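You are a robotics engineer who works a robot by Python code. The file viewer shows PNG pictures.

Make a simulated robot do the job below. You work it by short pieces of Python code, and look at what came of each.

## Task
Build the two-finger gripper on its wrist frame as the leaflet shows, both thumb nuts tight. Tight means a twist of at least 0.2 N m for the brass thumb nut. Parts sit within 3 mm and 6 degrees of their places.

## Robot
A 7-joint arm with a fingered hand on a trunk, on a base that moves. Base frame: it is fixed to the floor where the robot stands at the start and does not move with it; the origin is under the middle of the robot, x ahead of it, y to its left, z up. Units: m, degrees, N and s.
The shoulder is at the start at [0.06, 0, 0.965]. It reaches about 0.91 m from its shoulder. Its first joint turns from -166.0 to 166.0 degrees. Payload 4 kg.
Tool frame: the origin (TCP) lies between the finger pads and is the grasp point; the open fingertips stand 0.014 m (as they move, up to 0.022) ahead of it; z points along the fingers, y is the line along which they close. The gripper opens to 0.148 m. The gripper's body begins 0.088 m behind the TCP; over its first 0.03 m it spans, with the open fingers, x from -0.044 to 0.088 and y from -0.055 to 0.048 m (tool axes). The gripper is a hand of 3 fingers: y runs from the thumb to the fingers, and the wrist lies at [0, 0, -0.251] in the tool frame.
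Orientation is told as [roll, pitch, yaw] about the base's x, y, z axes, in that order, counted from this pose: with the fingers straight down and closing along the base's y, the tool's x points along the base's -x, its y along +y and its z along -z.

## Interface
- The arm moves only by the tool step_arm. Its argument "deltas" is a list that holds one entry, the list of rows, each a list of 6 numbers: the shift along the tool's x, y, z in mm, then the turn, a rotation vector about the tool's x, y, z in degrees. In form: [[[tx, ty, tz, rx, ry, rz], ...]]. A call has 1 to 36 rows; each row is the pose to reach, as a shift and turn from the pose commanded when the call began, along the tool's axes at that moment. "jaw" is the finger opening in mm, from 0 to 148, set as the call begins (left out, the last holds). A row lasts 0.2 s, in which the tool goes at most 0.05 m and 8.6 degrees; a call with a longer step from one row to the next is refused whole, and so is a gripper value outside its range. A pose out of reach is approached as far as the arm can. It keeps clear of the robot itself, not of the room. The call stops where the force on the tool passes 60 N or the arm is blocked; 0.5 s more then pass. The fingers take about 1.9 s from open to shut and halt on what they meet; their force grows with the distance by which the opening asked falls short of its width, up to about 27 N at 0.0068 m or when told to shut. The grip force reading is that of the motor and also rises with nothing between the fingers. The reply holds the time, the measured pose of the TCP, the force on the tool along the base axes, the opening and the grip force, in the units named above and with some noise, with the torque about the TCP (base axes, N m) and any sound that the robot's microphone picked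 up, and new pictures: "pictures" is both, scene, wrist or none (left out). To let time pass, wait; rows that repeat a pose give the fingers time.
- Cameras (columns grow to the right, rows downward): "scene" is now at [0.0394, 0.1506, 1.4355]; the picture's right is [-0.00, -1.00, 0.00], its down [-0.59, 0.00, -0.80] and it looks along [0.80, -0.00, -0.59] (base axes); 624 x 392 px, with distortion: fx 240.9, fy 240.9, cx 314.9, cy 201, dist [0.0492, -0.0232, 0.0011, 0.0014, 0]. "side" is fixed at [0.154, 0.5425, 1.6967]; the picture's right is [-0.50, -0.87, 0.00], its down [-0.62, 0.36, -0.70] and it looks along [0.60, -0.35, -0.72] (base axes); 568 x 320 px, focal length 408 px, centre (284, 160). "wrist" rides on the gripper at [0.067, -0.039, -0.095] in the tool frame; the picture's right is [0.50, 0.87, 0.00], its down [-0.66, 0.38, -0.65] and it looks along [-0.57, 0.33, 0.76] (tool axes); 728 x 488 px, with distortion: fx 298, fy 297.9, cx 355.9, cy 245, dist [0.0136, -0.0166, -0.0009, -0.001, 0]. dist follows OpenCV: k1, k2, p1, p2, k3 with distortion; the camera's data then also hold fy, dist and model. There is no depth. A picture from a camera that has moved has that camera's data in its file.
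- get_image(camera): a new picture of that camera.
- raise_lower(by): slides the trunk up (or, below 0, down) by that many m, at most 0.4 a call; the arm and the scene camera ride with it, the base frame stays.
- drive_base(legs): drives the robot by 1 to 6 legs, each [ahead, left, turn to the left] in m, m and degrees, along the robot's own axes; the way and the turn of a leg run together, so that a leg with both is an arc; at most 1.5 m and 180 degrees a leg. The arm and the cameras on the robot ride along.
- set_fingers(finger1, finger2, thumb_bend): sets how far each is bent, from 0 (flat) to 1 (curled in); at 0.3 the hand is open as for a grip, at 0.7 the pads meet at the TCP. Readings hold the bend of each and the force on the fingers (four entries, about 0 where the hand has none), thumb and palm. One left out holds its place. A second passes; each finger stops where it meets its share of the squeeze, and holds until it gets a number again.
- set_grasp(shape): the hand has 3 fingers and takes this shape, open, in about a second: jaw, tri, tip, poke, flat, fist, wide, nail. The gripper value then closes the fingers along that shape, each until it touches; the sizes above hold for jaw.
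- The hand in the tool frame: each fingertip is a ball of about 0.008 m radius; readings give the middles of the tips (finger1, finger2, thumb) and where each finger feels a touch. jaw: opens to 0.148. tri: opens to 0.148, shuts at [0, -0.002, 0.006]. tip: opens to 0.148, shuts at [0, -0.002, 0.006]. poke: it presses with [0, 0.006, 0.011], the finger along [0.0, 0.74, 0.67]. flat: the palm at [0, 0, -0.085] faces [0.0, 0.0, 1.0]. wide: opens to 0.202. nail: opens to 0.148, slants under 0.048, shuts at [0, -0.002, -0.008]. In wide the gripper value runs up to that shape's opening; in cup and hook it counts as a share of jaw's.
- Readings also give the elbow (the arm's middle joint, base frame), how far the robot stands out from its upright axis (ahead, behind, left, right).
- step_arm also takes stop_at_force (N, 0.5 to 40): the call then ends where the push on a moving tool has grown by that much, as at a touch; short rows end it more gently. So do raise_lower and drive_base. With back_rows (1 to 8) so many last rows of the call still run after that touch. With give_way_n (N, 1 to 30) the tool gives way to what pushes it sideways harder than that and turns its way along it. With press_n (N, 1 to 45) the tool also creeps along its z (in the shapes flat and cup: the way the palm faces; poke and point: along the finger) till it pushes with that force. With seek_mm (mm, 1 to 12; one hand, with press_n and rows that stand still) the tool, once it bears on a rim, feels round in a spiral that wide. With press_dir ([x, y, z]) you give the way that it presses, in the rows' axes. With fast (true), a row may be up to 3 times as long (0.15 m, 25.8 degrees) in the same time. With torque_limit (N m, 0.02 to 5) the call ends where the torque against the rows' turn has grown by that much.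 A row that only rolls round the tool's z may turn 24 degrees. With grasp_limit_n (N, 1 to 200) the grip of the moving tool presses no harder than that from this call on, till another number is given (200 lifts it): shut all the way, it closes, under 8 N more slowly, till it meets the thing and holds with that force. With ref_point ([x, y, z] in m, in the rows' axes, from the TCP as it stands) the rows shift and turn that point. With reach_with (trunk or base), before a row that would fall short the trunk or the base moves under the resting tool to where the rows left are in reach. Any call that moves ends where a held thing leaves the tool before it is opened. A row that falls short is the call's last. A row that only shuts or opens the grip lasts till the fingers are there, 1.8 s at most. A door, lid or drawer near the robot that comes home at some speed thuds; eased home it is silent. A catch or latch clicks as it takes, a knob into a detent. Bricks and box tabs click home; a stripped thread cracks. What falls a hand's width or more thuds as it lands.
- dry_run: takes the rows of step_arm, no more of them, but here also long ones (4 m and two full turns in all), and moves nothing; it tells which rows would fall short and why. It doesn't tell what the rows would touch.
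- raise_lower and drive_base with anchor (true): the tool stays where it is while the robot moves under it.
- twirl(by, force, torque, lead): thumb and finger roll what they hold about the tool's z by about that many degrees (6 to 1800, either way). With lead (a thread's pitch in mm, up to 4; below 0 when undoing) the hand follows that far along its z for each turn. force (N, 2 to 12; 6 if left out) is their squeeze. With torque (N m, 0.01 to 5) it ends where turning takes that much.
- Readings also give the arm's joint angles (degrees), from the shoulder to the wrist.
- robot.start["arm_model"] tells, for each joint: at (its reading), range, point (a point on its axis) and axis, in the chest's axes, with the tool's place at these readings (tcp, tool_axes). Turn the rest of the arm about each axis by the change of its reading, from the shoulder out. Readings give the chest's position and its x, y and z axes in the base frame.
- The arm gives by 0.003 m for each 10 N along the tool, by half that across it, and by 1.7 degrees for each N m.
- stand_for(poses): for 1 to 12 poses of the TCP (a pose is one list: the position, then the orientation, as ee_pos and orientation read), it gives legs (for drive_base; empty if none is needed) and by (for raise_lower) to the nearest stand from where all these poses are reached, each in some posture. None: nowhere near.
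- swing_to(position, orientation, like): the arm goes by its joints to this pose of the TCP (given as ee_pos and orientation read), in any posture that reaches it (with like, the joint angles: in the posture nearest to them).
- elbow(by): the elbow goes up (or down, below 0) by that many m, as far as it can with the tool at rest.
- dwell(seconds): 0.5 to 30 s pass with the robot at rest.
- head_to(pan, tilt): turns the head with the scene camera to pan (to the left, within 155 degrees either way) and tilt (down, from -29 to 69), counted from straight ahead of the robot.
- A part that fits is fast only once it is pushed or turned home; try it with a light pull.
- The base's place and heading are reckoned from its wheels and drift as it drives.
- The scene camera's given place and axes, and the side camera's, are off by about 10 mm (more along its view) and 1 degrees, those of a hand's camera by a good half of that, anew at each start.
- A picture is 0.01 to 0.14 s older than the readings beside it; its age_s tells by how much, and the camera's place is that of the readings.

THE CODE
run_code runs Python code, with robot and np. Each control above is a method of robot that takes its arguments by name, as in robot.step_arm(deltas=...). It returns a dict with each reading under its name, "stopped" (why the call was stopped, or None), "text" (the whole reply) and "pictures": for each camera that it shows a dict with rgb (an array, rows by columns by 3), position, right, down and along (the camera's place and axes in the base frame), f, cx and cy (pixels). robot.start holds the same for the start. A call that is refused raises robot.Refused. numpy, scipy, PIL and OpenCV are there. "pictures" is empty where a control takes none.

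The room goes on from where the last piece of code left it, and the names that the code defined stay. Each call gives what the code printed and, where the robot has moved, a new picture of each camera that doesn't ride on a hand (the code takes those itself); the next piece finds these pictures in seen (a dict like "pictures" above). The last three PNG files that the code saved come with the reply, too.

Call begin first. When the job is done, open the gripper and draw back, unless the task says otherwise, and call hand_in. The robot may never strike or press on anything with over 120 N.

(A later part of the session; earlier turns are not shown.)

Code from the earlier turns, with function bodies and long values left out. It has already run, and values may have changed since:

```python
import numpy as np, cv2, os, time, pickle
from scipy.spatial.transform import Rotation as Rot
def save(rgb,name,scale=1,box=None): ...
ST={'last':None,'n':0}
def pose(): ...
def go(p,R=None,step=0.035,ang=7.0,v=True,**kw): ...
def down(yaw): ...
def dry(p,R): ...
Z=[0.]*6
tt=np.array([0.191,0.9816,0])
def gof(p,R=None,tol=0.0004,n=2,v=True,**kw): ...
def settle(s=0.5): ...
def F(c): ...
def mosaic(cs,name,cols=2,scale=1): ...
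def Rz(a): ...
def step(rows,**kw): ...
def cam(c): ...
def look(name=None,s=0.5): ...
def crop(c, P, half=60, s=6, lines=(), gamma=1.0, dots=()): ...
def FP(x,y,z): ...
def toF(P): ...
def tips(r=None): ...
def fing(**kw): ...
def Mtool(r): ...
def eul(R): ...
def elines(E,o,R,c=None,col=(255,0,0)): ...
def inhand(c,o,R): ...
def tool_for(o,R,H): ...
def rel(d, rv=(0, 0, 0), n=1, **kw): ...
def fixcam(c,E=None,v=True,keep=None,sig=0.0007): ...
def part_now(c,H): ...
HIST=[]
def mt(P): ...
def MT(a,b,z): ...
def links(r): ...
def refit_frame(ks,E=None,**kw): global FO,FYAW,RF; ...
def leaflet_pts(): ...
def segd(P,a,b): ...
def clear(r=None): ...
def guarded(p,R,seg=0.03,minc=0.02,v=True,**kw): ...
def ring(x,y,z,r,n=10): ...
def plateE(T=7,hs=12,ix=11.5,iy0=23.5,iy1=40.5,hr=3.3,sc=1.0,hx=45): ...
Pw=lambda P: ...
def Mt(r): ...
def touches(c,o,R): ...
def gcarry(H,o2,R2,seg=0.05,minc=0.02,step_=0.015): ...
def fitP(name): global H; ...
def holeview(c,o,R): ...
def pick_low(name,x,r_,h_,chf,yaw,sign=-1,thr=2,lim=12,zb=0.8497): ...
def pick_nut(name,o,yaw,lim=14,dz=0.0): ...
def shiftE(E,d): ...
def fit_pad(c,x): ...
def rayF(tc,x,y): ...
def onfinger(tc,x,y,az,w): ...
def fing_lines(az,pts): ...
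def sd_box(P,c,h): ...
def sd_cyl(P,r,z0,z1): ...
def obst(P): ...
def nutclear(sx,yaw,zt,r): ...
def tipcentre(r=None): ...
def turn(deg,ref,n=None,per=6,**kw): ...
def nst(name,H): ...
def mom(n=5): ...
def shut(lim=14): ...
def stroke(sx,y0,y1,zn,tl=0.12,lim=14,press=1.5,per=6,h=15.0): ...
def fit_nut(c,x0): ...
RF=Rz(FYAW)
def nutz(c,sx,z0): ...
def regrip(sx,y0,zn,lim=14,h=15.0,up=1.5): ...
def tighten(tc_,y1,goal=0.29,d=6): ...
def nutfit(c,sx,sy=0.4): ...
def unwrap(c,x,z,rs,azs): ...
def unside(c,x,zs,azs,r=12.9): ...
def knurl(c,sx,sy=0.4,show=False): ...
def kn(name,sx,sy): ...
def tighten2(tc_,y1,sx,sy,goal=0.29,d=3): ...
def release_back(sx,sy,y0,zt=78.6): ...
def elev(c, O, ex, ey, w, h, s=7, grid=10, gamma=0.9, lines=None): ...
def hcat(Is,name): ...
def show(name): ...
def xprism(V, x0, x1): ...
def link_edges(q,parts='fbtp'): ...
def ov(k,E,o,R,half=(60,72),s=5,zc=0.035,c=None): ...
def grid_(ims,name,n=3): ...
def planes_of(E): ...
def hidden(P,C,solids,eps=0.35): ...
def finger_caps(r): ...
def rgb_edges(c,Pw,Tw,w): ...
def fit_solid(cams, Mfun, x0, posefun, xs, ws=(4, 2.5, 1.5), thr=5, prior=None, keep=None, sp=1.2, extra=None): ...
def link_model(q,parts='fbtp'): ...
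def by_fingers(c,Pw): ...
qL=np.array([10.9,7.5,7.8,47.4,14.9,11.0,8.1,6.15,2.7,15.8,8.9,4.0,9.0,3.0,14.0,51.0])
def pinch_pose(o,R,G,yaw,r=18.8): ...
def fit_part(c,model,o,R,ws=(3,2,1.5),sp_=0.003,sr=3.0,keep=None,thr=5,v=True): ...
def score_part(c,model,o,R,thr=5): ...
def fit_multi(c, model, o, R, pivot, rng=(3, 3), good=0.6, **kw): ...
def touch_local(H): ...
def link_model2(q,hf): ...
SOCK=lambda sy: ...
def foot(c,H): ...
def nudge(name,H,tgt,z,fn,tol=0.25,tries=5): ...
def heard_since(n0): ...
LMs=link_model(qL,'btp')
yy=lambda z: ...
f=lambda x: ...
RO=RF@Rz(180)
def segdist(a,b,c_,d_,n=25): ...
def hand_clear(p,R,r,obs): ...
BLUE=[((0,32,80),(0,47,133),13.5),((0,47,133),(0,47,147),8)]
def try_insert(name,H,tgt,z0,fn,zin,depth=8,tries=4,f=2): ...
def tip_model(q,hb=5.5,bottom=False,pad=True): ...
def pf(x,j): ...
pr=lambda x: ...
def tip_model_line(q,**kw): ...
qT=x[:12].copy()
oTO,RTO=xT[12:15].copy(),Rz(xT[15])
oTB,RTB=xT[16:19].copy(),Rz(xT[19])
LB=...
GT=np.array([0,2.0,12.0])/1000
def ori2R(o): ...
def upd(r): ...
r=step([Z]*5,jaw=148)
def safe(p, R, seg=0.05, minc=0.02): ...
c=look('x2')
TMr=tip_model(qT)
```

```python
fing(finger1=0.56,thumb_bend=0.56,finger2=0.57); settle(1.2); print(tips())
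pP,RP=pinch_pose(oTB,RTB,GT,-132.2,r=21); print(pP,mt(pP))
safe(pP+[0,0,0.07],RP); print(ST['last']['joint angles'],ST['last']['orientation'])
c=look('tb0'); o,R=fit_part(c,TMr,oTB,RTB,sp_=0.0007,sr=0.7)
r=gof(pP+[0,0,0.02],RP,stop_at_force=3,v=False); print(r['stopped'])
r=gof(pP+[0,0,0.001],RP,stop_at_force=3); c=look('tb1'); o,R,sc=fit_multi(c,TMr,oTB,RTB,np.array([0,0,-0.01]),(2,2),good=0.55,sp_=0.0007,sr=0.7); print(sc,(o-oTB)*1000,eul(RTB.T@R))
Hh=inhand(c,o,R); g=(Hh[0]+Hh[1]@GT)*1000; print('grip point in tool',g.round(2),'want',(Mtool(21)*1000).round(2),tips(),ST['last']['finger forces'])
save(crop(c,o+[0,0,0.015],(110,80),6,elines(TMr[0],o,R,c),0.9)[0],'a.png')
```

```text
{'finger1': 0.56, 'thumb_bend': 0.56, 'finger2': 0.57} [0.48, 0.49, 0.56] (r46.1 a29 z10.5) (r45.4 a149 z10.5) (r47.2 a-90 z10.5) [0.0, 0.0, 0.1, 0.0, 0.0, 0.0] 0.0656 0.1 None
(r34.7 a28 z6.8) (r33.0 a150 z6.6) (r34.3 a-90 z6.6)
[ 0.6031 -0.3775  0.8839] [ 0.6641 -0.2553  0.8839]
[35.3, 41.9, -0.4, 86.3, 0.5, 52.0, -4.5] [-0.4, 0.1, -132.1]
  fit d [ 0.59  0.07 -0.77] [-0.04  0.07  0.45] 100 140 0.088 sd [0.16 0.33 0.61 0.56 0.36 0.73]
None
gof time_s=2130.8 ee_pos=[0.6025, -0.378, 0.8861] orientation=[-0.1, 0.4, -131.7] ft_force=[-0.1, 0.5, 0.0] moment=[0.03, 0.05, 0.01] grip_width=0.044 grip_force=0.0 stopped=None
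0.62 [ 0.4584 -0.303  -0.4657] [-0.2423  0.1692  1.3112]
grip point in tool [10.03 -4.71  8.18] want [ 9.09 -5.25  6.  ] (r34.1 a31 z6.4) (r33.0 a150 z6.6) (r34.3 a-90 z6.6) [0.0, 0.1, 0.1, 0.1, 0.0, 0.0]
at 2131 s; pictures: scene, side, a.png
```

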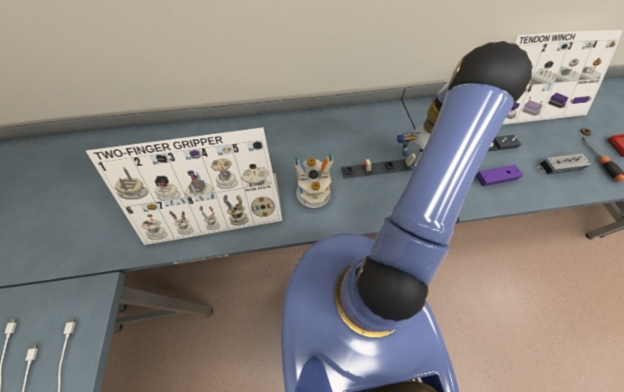

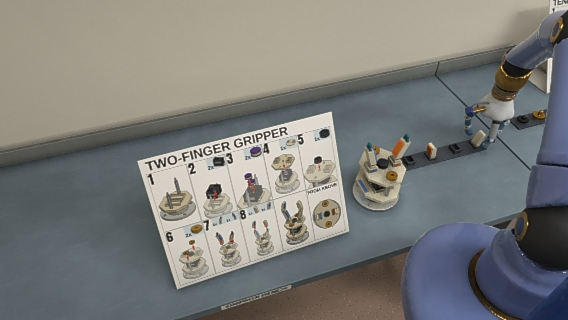

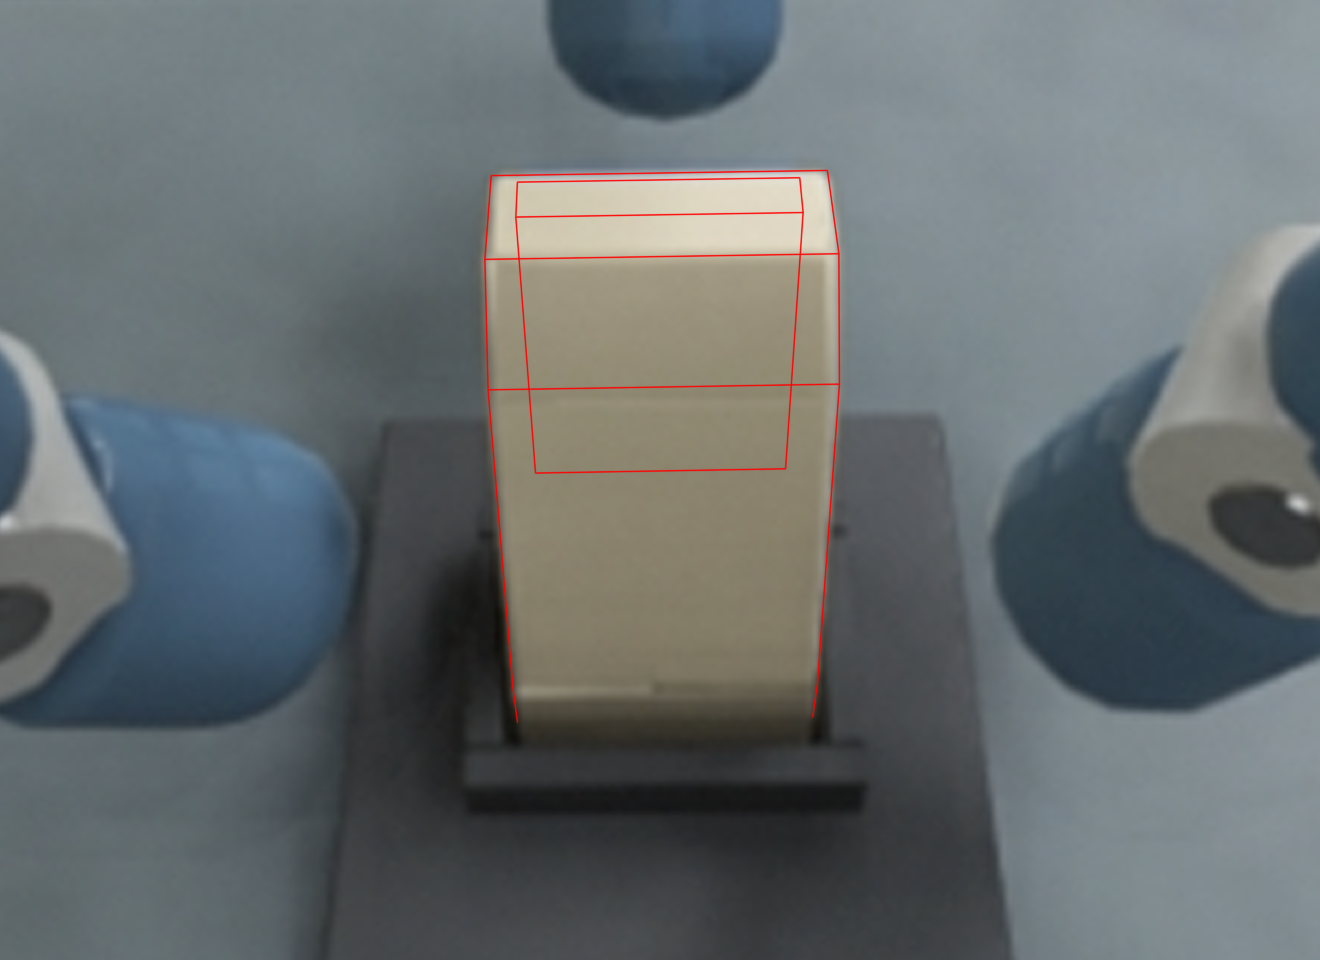

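```python
def pinch2(b=0.652,fmin=5.5):
    fing(finger1=0.6,thumb_bend=0.6); fing(finger1=0.622,thumb_bend=0.622)
    for i in range(3):
        fing(finger1=b+0.003*i,thumb_bend=b+0.003*i); r=settle(0.7)
        if min(r['finger forces'][0],r['finger forces'][4])>=fmin: break
    print('pinch',tips(),r['finger forces'])
e=pose()[1]@(g-Mtool(21)*1000-[0,0,0.5]); r=rel(e,n=3)
c=look('tb2'); o,R=fit_part(c,TMr,o,R,sp_=0.0007,sr=0.7); Hh=inhand(c,o,R); print(((Hh[0]+Hh[1]@GT)*1000).round(2))
pinch2(0.651)
c=look('tb3'); o,R,sc=fit_multi(c,TMr,o,R,np.array([0,0,-0.011]),(5,4),good=0.55); HT=inhand(c,o,R); print(sc,eul(RTB.T@R),touch_local(HT),ST['last']['mean force'])
save(crop(c,o+[0,0,0.015],(110,80),6,elines(TMr[0],o,R,c),0.9)[0],'a.png')
```

```text
fit d [-0.05  0.19 -0.18] [ 0.17  0.15 -0.18] 97 140 0.106 sd [0.11 0.26 0.23 0.51 0.26 0.54]
[ 9.61 -5.91  6.65]
{'finger1': 0.6, 'thumb_bend': 0.6} [0.6, 0.56, 0.61] (r26.2 a28 z5.9) (r33.0 a150 z6.6) (r26.0 a-88 z6.4) [0.1, 0.0, 0.0, 0.0, 0.1, 0.0] 0.0304 0.0 None
{'finger1': 0.622, 'thumb_bend': 0.622} [0.62, 0.56, 0.62] (r23.2 a28 z6.2) (r33.0 a150 z6.6) (r23.2 a-91 z6.7) [0.0, 0.1, 0.0, 0.0, 0.0, 0.0] 0.0248 0.1 None
{'finger1': 0.651, 'thumb_bend': 0.651} [0.64, 0.56, 0.65] (r19.8 a36 z7.3) (r33.0 a150 z6.6) (r17.5 a-92 z6.0) [9.5, 0.0, 0.1, 0.1, 9.7, 0.0] 0.0177 9.6 None
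pinch (r19.8 a36 z7.3) (r33.0 a150 z6.6) (r17.5 a-92 z6.0) [9.9, 0.1, 0.0, 0.0, 9.8, 0.1]
0.63 [-5.2713 -2.2375  0.8659] [array([-10.1,   2.1,  12.4]), None, array([10.5,  1.3, 12. ])] [-0.27, 1.14, 0.96]
at 2137 s; pictures: scene, side, a.png
```

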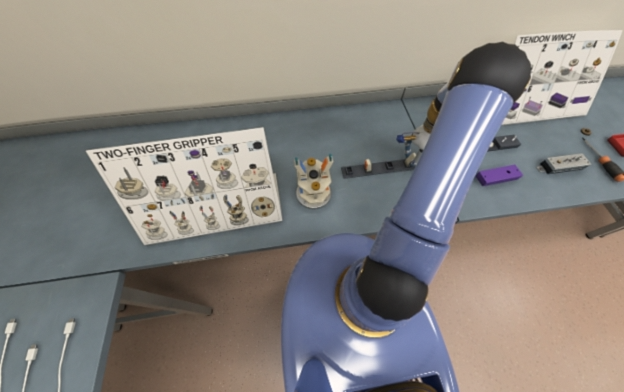

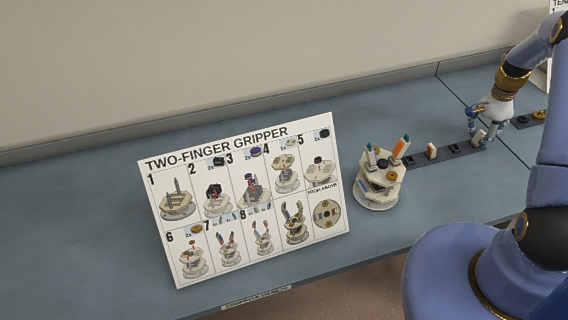

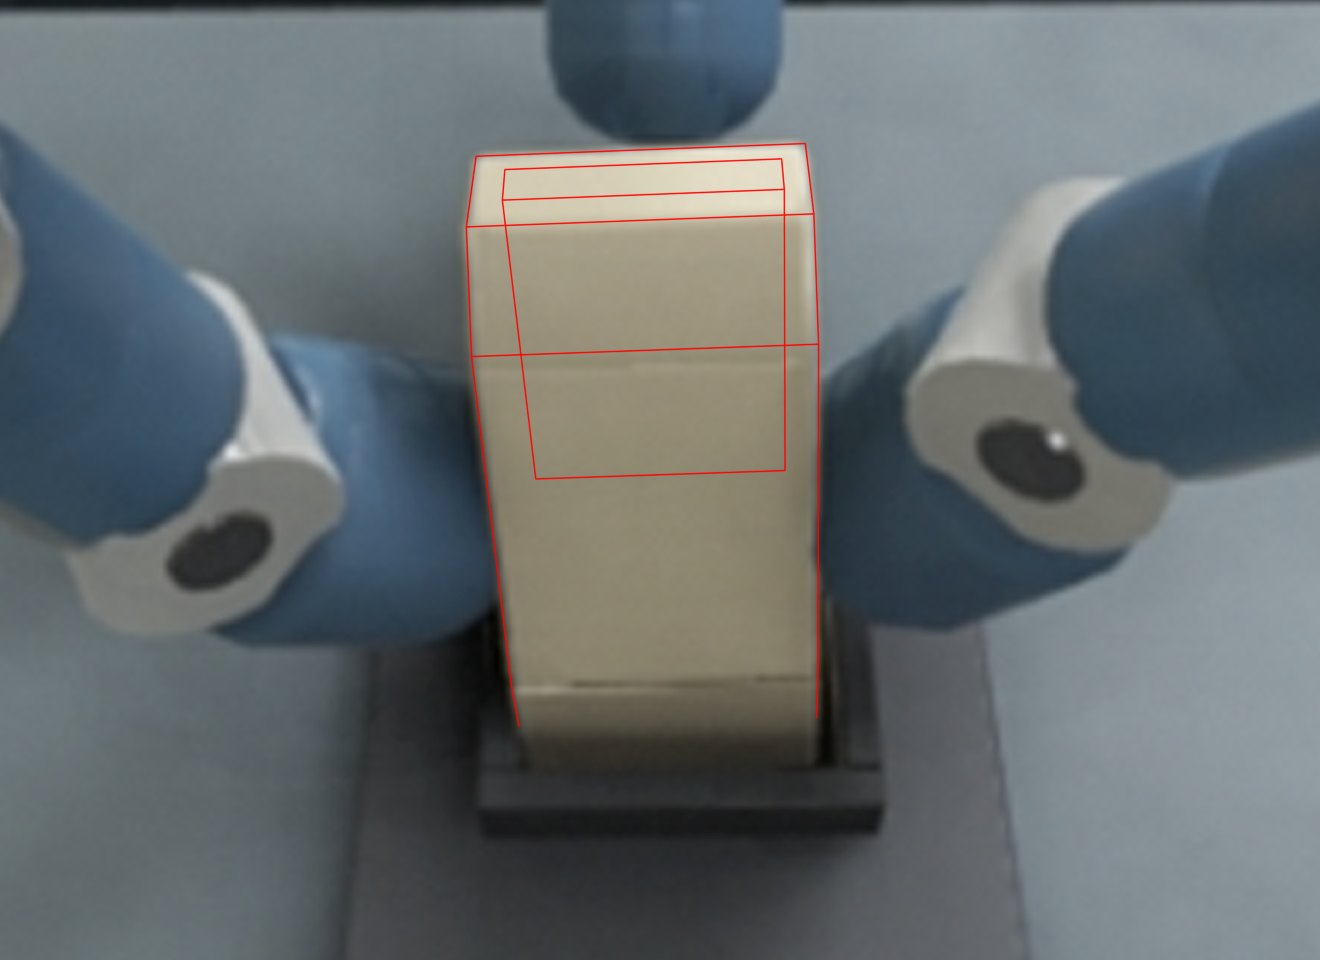

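```python
d=(R[:,2]*0.5+np.array([0,0,0.5]))*16
r=rel(d,n=8,stop_at_force=5); print(r['stopped'],r['ft_force'],r['finger forces'],tips())
r=rel([0,0,40],n=4); print(r['finger forces'],tips())
def tip_full(q,hb=13.0):
    E,sol=tip_model(q,hb=hb,bottom=True); wx,by=q[:2]
    return E+[(np.array([-wx,-by,0.]),np.array([wx,-by,0.]),np.array([0,-1.,0]),np.array([0,-.975,.22]))],sol
TM=tip_full(qT)
c=look('tb4'); o,R,sc=fit_multi(c,TM,*part_now(c,HT),GT,(3,3),good=0.6); HT=inhand(c,o,R); print(sc,eul(RTB.T@R),touch_local(HT))
for h0 in (12,14):
    x,info=fit_solid([c],lambda x,j:tip_full(qT,x[0]),[h0],lambda x,j:(o,R),[1.],ws=(3,2,1.5),keep=lambda P,j:P[:,2]<-5); print(x,info['n'],info['med'])
mosaic([crop(c,o+[0,0,0.012],(60,60),6,elines(TM[0],o,R,c),0.9)[0],crop(c,o+[0,0,0.012],(60,60),6,[],1.3)[0]],'a.png')
```

```text
None [-1.2, 0.6, -0.8] [9.9, 0.1, 0.1, 0.0, 9.9, 0.0] (r19.8 a36 z7.3) (r33.0 a150 z6.6) (r17.5 a-92 z6.0)
[9.9, 0.0, 0.1, 0.1, 9.9, 0.1] (r19.8 a36 z7.3) (r33.0 a150 z6.6) (r17.5 a-92 z6.0)
0.63 [-2.8699 -2.8922  0.8507] [array([-9.9,  1.7, 11.8]), None, array([11.2,  0.8, 12.3])]
[13.0009] 24 0.068
[12.9761] 24 0.062
at 2140 s; pictures: scene, side, a.png
```

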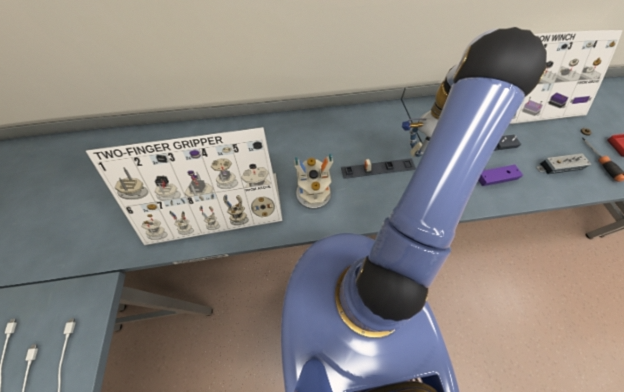

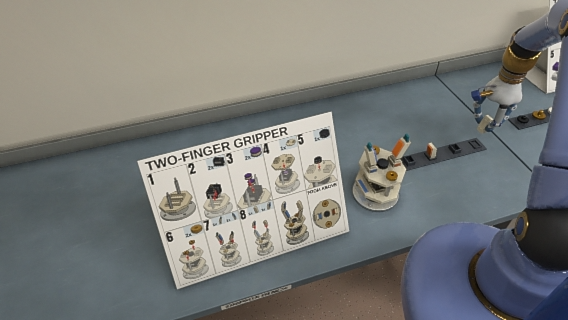

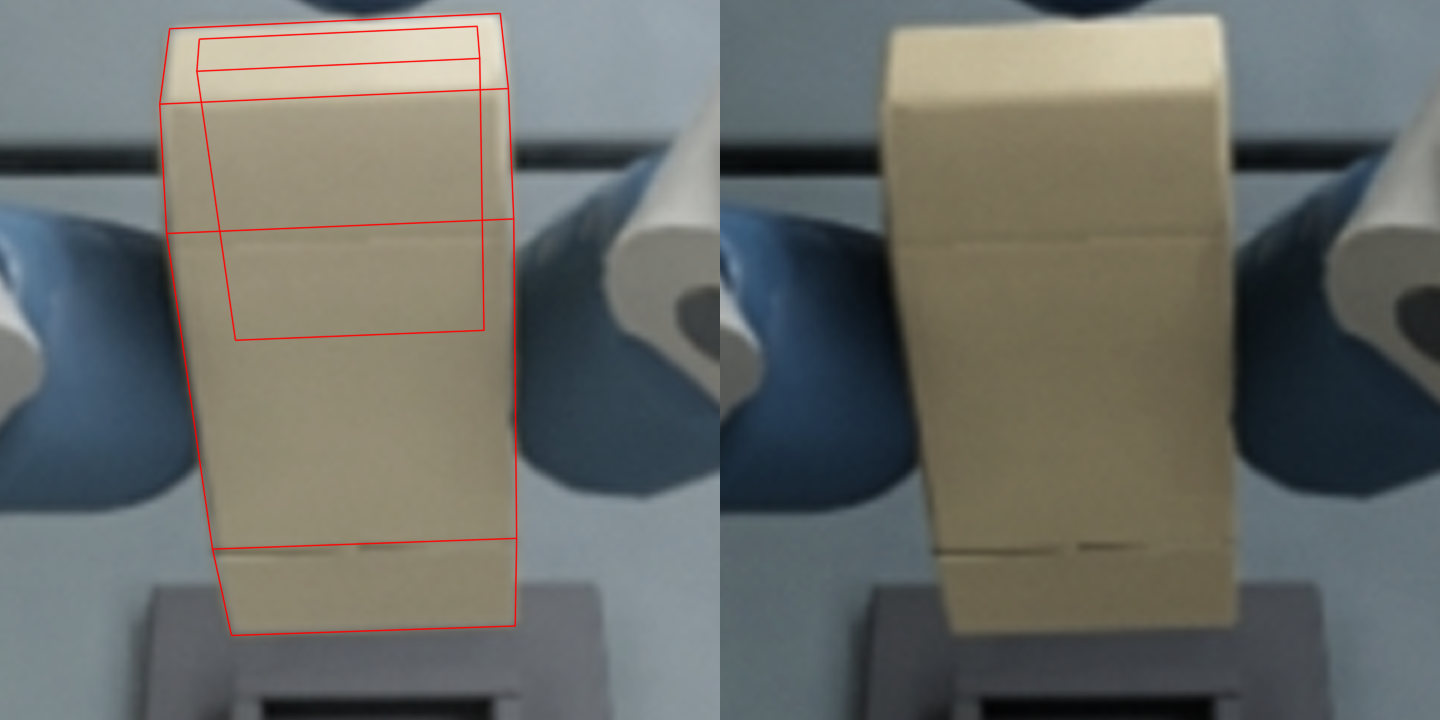

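```python
o,R=fit_part(c,TM,o,R,ws=(1.5,1.5)); HT=inhand(c,o,R)
ORANGE=[((0,-32,80),(0,-47,133),13.5),((0,-47,133),(0,-47,147),8)]
pf_,Rf_=tool_for(FP(0,47.3,139.6+13),RO,HT); print(hand_clear(pf_,Rf_,ST['last'],ORANGE),hand_clear(pf_,Rf_,ST['last'],BLUE))
rr=dict(ST['last']); rr['ee_pos']=list(pf_); rr['orientation']=list(Rot.from_matrix(Rf_@np.diag([-1.,1,-1])).as_euler('xyz',degrees=True)); print(clear(rr),rr['orientation'])
p,Rt=pose(); o1=p+Rt@HT[0]
gcarry(HT,np.r_[o1[:2],FP(0,0,200)[2]],RO)
gcarry(HT,FP(0,-100,200),RO)
gcarry(HT,FP(0,47.3,200),RO)
gcarry(HT,FP(0,47.3,151.4+13+22),RO)
c=look('tb5'); cf=fixcam(c); save(F(c),'b.png')
save(crop(cf,FP(0,47.3,150),(80,70),7,elines(LMs[0],*LB,cf,(0,255,0))+elines(TM[0],*part_now(cf,HT),cf),0.9)[0],'a.png')
```

```text
fit d [-0.   -0.03 -0.06] [ 0.   -0.02  0.03] 102 149 0.077 sd [0.11 0.21 0.34 0.3  0.32 0.52]
[ 74.  91. 114.  33.  32.  52.  75.  89. 114. 165. 125.] [  6.  25.  58.  28.  47.  71.   6.  26.  58. 116. 102.]
(np.float64(0.050329195050003744), 'g0') [np.float64(3.82684642909222), np.float64(-0.643413681474076), np.float64(-132.83374761110227)]
   [ 0.664 -0.255  1.118] clear 0.372 upper [34.1, 28.1, -1.7, 79.6, 0.4, 68.6, -3.2] [10.0, 0.1, 0.0, 0.1, 10.1, 0.1]
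   [0.595 0.009 1.117] clear 0.162 cam [12.4, 1.6, 7.8, 116.6, -3.3, 58.7, 29.1] [9.8, 0.0, 0.0, 0.1, 9.9, 0.0]
   [0.597 0.155 1.115] clear 0.066 f0 [-1.1, 5.7, 18.3, 112.3, -5.7, 60.9, 54.0] [10.0, 0.0, 0.0, 0.0, 9.9, 0.0]
   [0.599 0.155 1.102] clear 0.06 g0 [-1.2, 6.6, 18.2, 113.6, -6.4, 58.3, 54.2] [9.8, 0.2, 0.1, 0.0, 9.9, 0.1]
  fixcam [0.06 0.05 0.06] 109 0.142
at 2158 s; pictures: scene, side, b.png, a.png
```

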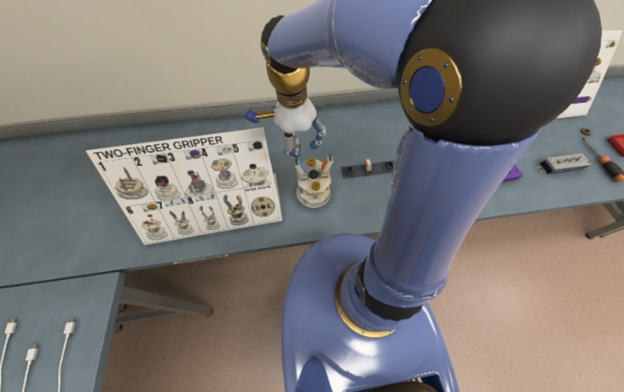

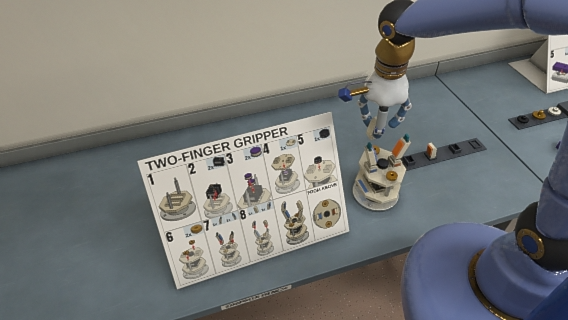

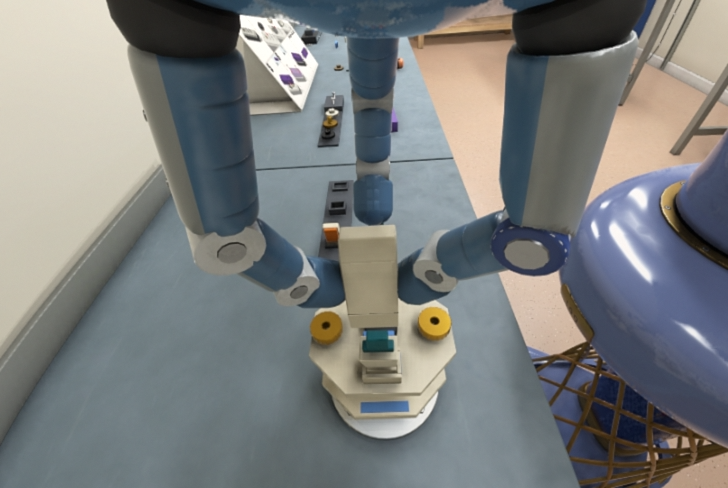

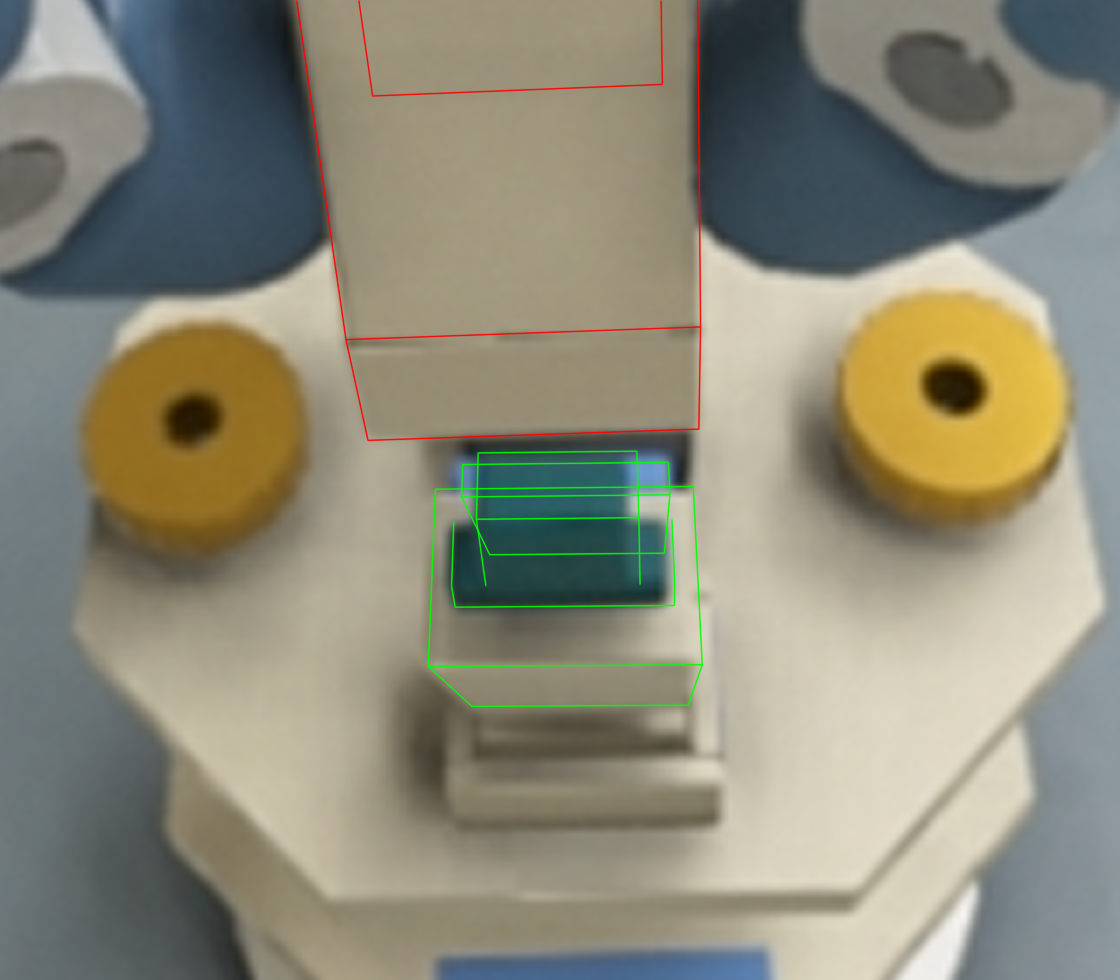

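```python
qL2=qL.copy(); qL2[7]=5.85; qL2[8]=2.55; qL2[10]=8.6
LMt=link_model(qL2,'bt')
def tabfix(c,Lk,H,v=False):
    c=fixcam(c,v=False); oL,RL=Lk; oh,Rh=part_now(c,H)
    C=Rh.T@(c['position']-oh)*1000; sol=[planes_of(s_)+[0,0,0,1.2] for s_ in TM[1]]
    def keep(P,j):
        Pw=P/1000@RL.T+oL; return (P[:,2]>50)&~hidden((Pw-oh)@Rh*1000,C,sol)
    x,info=fit_solid([c],lambda x,j:LMt,np.zeros(2),lambda x,j:(oL+RF@np.r_[x,0],RL),[.001]*2,ws=(2.5,1.5),keep=keep,prior=lambda x:x/0.002)
    d=dict(c); sh=RF@np.r_[x,0]; d['position']=c['position']-sh; d['tool']=(c['tool'][0]-sh,c['tool'][1])
    if v: print('  tabfix',(x*1000).round(2),info['n'],info['of'],info['med'])
    return d
def mouth(c,Lk,H):
    oh,Rh=part_now(c,H); return RF.T@(oh+Rh@[0,0,-0.013]-Lk[0]-Lk[1]@np.array([0,14.9,71.0])/1000)*1000
LB=(LB[0],RF@Rz(-0.4))
c=tabfix(cam('tb5'),LB,HT,True); e=mouth(c,LB,HT); print(e.round(2),eul(RO.T@part_now(c,HT)[1]))
for z in (10,2.5):
    r=rel(RF@(np.r_[0,0,z]-e),n=5,stop_at_force=2); print(r['stopped'])
    c=tabfix(look('tb6'),LB,HT,True); e=mouth(c,LB,HT); print(e.round(2))
save(crop(c,FP(0,47.3,148),(60,50),10,elines(LMt[0],*LB,c,(0,255,0))+elines(TM[0],*part_now(c,HT),c),0.9)[0],'a.png')
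```

```text
tabfix [0.28 0.5 ] 50 73 0.116
[ 0.36 -0.69 22.04] [-0.0562  0.0481  0.4264]
None
  tabfix [0.36 1.48] 23 42 0.238
[ 0.59  1.12 11.14]
None
  tabfix [0.25 0.25] 49 57 0.219
[ 0.35 -0.69  2.79]
at 2162 s; pictures: scene, side, a.png
```

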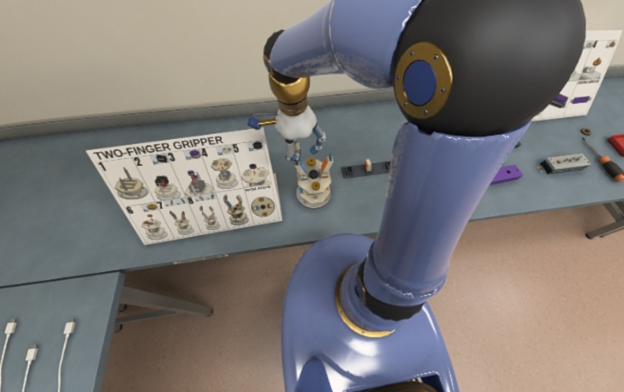

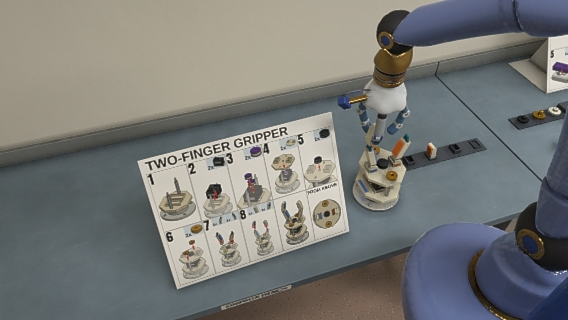

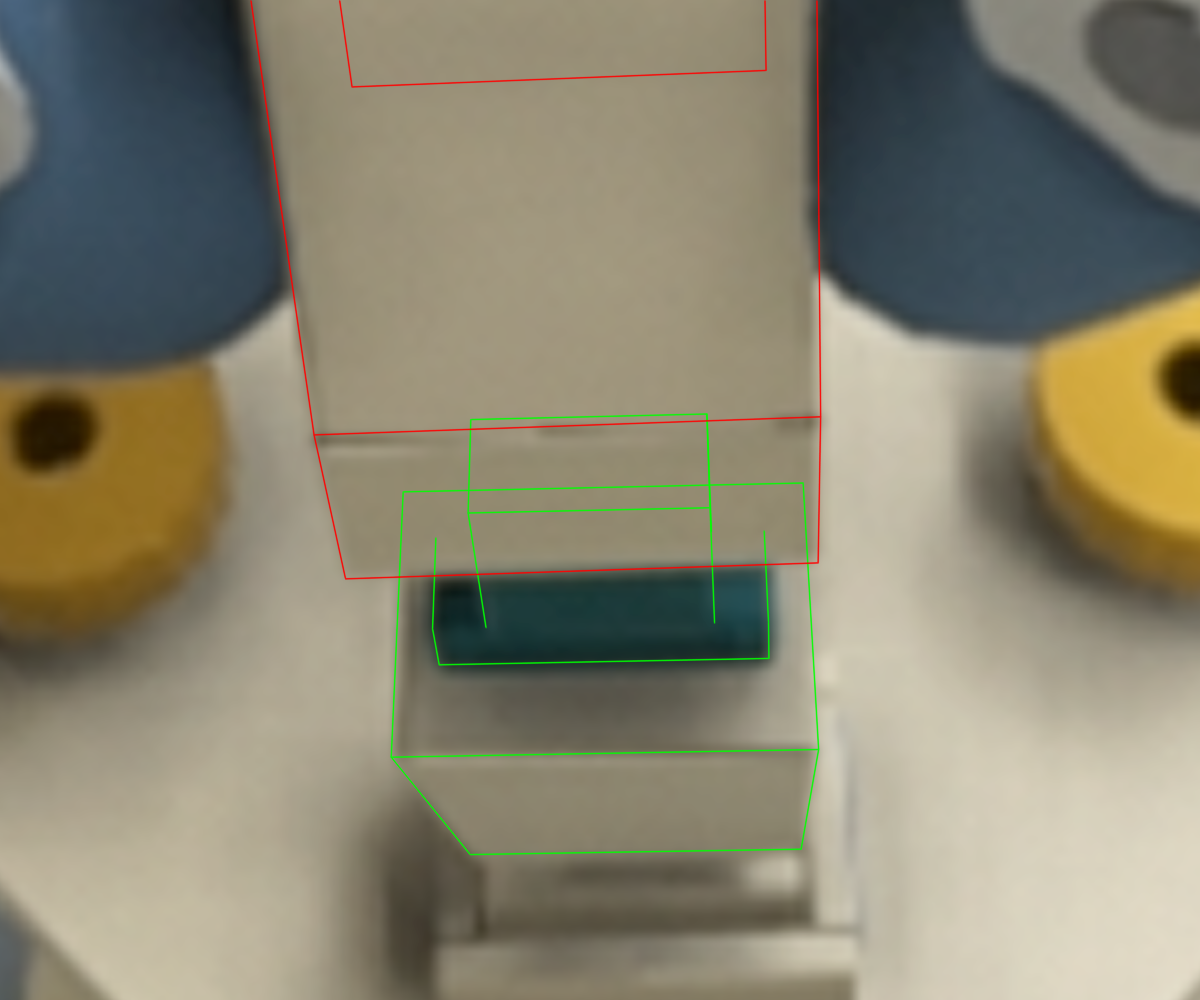

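```python
def seat_tip(name,Lk,H,offs):
    for off in offs:
        for i in range(4):
            c=tabfix(look(name),Lk,H); e=mouth(c,Lk,H)-np.r_[off,2.0]; print('  at',(e+np.r_[off,2.0]).round(2))
            if np.linalg.norm(e[:2])<0.33 or i==3: break
            rel([0,0,3],n=1); rel(RF@(-e*[0.65,0.65,1])+[0,0,-3],n=4)
        d=e[2]+2+5.5; r=rel([0,0,-d],n=int(d/0.7),stop_at_force=1.8)
        c=tabfix(look(name),Lk,H); e=mouth(c,Lk,H); print('down',e.round(2),ST['last']['mean force'],bool(r['stopped']))
        if e[2]<-3: return c,True
        rel([0,0,3.5],n=2)
    return c,False
c,ok=seat_tip('tb7',LB,HT,[(0,0)]); print(ok)
save(crop(c,FP(0,47.3,148),(60,50),10,elines(LMt[0],*LB,c,(0,255,0))+elines(TM[0],*part_now(c,HT),c),0.9)[0],'a.png')
```

```text
at [ 0.43 -0.71  2.78]
  at [-0.27  1.64  1.17]
  at [-0.3   0.45  3.12]
  at [ 0.24 -2.63  1.94]
down [ 1.35 -1.97 -2.1 ] [0.14, -0.14, 1.42] True
False
at 2172 s; pictures: scene, side, a.png
```

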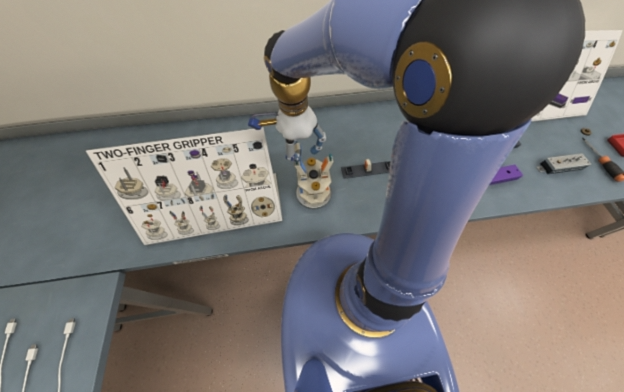

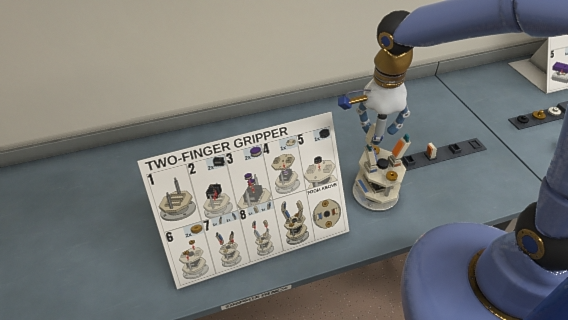

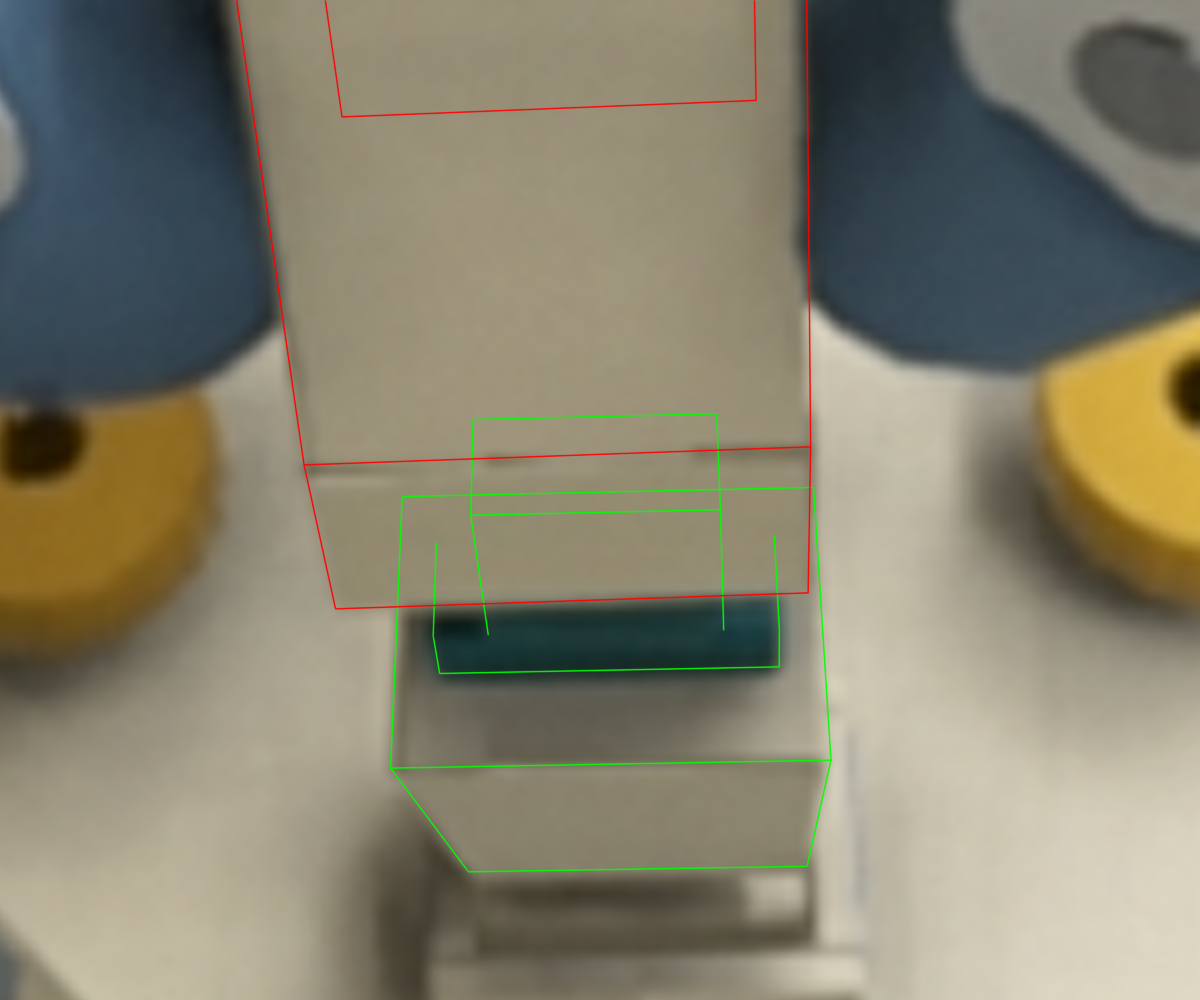

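```python
for h in HIST[-22:]:
    print(h['time_s'],toF(np.array(h['ee_pos'])).round(1),h['joint angles'])
def meas(name,Lk,H):
    c=tabfix(look(name),Lk,H); e=mouth(c,Lk,H); return c,e
c,e=meas('tb8',LB,HT); print(e.round(2),toF(c['tool'][0]).round(2),toF(cam('tb8')['tool'][0]).round(2))
```

```text
2153.4 [ -2.1 -62.5 218.6] [8.3, 1.7, 11.2, 116.5, -3.5, 59.0, 36.7]
2154.7 [ -0.8 -10.6 220.1] [3.6, 3.2, 15.0, 114.9, -4.5, 59.8, 45.7]
2156.0 [ -3.8  37.  217.9] [-1.1, 5.7, 18.3, 112.3, -5.7, 60.9, 54.0]
2157.4 [ -1.9  36.7 205.1] [-1.2, 6.6, 18.2, 113.6, -6.4, 58.3, 54.2]
2157.9 [ -2.   36.8 205.1] [-1.2, 6.6, 18.2, 113.6, -6.4, 58.3, 54.2]
2159.3 [ -1.   38.5 194. ] [-1.4, 7.4, 18.2, 114.6, -6.8, 56.5, 54.7]
2159.8 [ -0.9  38.6 193.6] [-1.4, 7.4, 18.2, 114.7, -6.8, 56.5, 54.7]
2161.4 [ -1.3  36.3 185.7] [-1.5, 8.0, 18.1, 115.6, -7.2, 55.0, 55.0]
2161.9 [ -1.2  36.3 185.7] [-1.5, 8.0, 18.1, 115.6, -7.2, 55.0, 55.0]
2162.4 [ -1.2  36.3 185.7] [-1.5, 8.0, 18.1, 115.6, -7.2, 55.0, 55.0]
2163.0 [ -1.2  37.8 188.9] [-1.5, 7.6, 18.1, 115.5, -7.0, 55.4, 54.9]
2164.0 [ -2.5  37.4 185.3] [-1.6, 8.0, 18.1, 115.8, -7.2, 54.8, 55.1]
2164.5 [ -2.4  37.4 185.3] [-1.6, 8.0, 18.1, 115.8, -7.2, 54.8, 55.1]
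2165.1 [ -1.9  37.  187.9] [-1.6, 7.8, 18.1, 115.6, -7.1, 55.2, 55.0]
2166.1 [ -2.  36. 187.] [-1.4, 7.8, 18.0, 115.8, -7.1, 55.0, 54.8]
2166.6 [ -1.9  36.  187. ] [-1.4, 7.8, 18.0, 115.8, -7.1, 55.0, 54.8]
2167.2 [ -2.   35.4 189.2] [-1.4, 7.6, 18.0, 115.5, -6.9, 55.5, 54.7]
2168.3 [ -1.8  35.4 183.5] [-1.4, 8.0, 17.9, 115.9, -7.1, 54.8, 54.7]
2168.8 [ -1.6  35.5 183.6] [-1.4, 8.0, 17.9, 115.9, -7.1, 54.7, 54.7]
2171.0 [ -1.2  35.6 181.1] [-1.5, 8.3, 17.9, 116.2, -7.3, 54.1, 55.0]
2171.5 [ -0.9  36.5 181.1] [-1.5, 8.5, 17.8, 116.0, -7.3, 54.2, 54.9]
2172.4 [ -0.7  34.2 184.9] [-1.5, 8.1, 17.9, 115.7, -7.2, 54.8, 54.8]
[ 0.59 -2.09  1.47] [ -1.04  35.07 185.02] [ -0.71  35.18 184.66]
at 2173 s; pictures: scene, side
```

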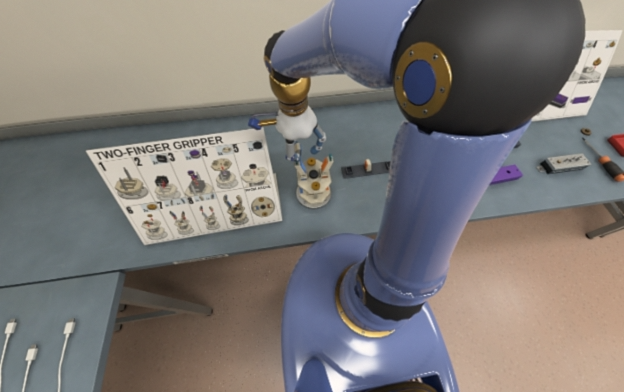

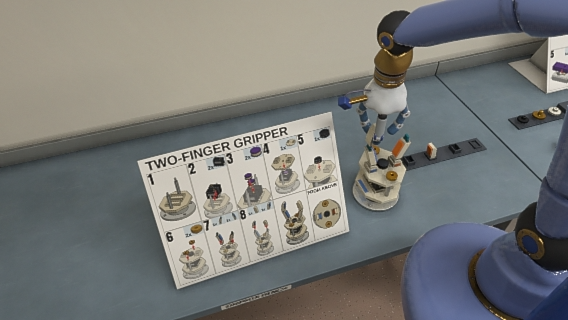

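```python
def tabfix(c,Lk,H,v=False):
    oL,RL=Lk; oh,Rh=part_now(c,H)
    C=Rh.T@(c['position']-oh)*1000; sol=[planes_of(s_)+[0,0,0,1.2] for s_ in TM[1]]
    def keep(P,j):
        Pw=P/1000@RL.T+oL; return (P[:,2]>50)&~hidden((Pw-oh)@Rh*1000,C,sol)
    best=None
    for y0 in (0,-0.0015,0.0015):
        x,info=fit_solid([c],lambda x,j:LMt,np.array([0,y0]),lambda x,j:(oL+RF@np.r_[x,0],RL),[.001]*2,ws=(2.5,1.5),keep=keep,prior=lambda x:x/0.004)
        q_=sum(o_[4].sum() for o_ in info['ob'])/(1+info['med'])
        if best is None or q_>best[0]: best=(q_,x,info)
    _,x,info=best; d=dict(c); sh=RF@np.r_[x,0]; d['position']=c['position']-sh; d['tool']=(c['tool'][0]-sh,c['tool'][1])
    if v: print('  tabfix',(x*1000).round(2),info['n'],info['of'],info['med'],end=' ')
    return d
def meas(name,Lk,H):
    c=tabfix(look(name),Lk,H,True); e=mouth(c,Lk,H); print(e.round(2),ST['last']['mean force']); return c,e
for k in ['tb5','tb6','tb7','tb8']:
    c=tabfix(cam(k),LB,HT,True); print(k,mouth(c,LB,HT).round(2))
def creep(name,Lk,H,tgt,tol=0.3,n=10):
    for i in range(n):
        c,e=meas(name,Lk,H); d=np.array(tgt)-e
        if abs(d[0])<tol and abs(d[1])<tol: return c,e
        mv=np.clip(d*0.6,-0.7,0.7); mv[2]=d[2]*0.5 if abs(d[2])>0.8 else 0
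        rel(RF@mv,n=2)
    return meas(name,Lk,H)
c,e=creep('tb9',LB,HT,(0,-0.7,0.0))
save(crop(c,FP(0,47.3,148),(60,50),10,elines(LMt[0],*LB,c,(0,255,0))+elines(TM[0],*part_now(c,HT),c),0.9)[0],'a.png')
```

```text
tabfix [0.23 0.47] 51 73 0.106 tb5 [ 0.36 -0.72 21.99]
  tabfix [0.17 0.88] 37 50 0.165 tb6 [ 0.53 -1.26  2.43]
  tabfix [-0.04  0.96] 37 52 0.154 tb7 [ 1.3  -2.63 -2.42]
  tabfix [0.25 0.39] 32 39 0.11 tb8 [ 0.67 -2.37  1.11]
  tabfix [ 0.21 -0.13] 42 61 0.177 [ 0.73 -1.84  1.11] [0.54, 0.0, -0.09]
  tabfix [0.03 0.93] 41 52 0.151 [ 0.84 -1.42  0.42] [0.02, 0.34, -0.04]
  tabfix [-0.19  0.9 ] 41 52 0.187 [-0.12 -0.82  0.77] [0.0, -0.1, -0.13]
at 2175 s; pictures: scene, side, a.png
```

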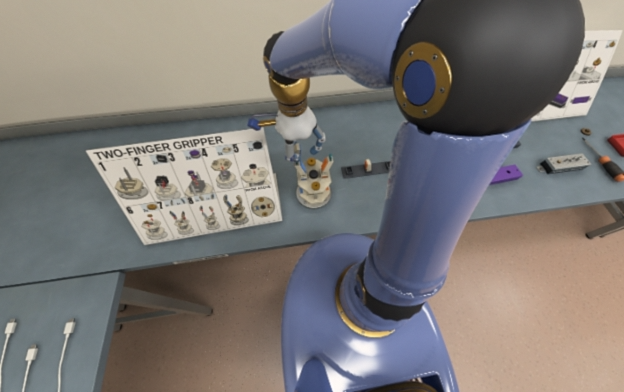

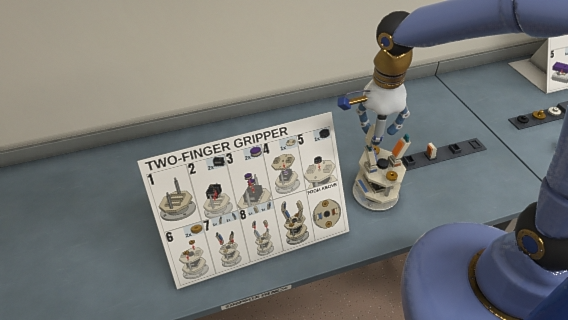

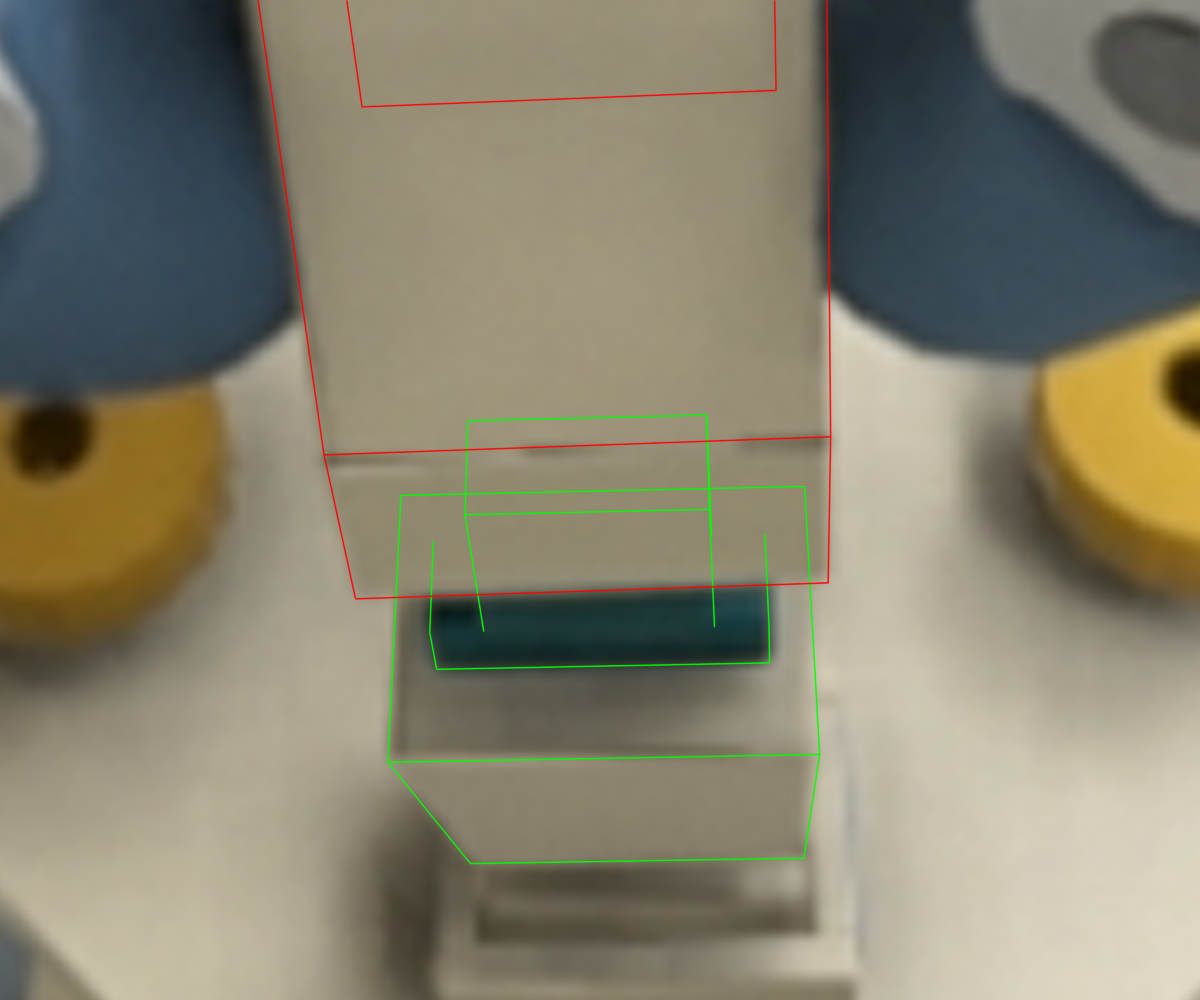

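```python
r=rel([0,0,-7],n=10,stop_at_force=1.8); print(r['stopped'])
c,e=meas('tb10',LB,HT)
save(crop(c,FP(0,47.3,148),(60,50),10,elines(LMt[0],*LB,c,(0,255,0))+elines(TM[0],*part_now(c,HT),c),0.9)[0],'a.png')
```

```text
stopped in row 10: the force on the tool changed by as much as was asked; the commanded pose now lies on the row's line, as far along as the tool got
  tabfix [0.36 1.23] 26 29 0.198 [-0.2  -0.92 -5.65] [0.56, -0.41, 0.66]
at 2178 s; pictures: scene, side, a.png
```

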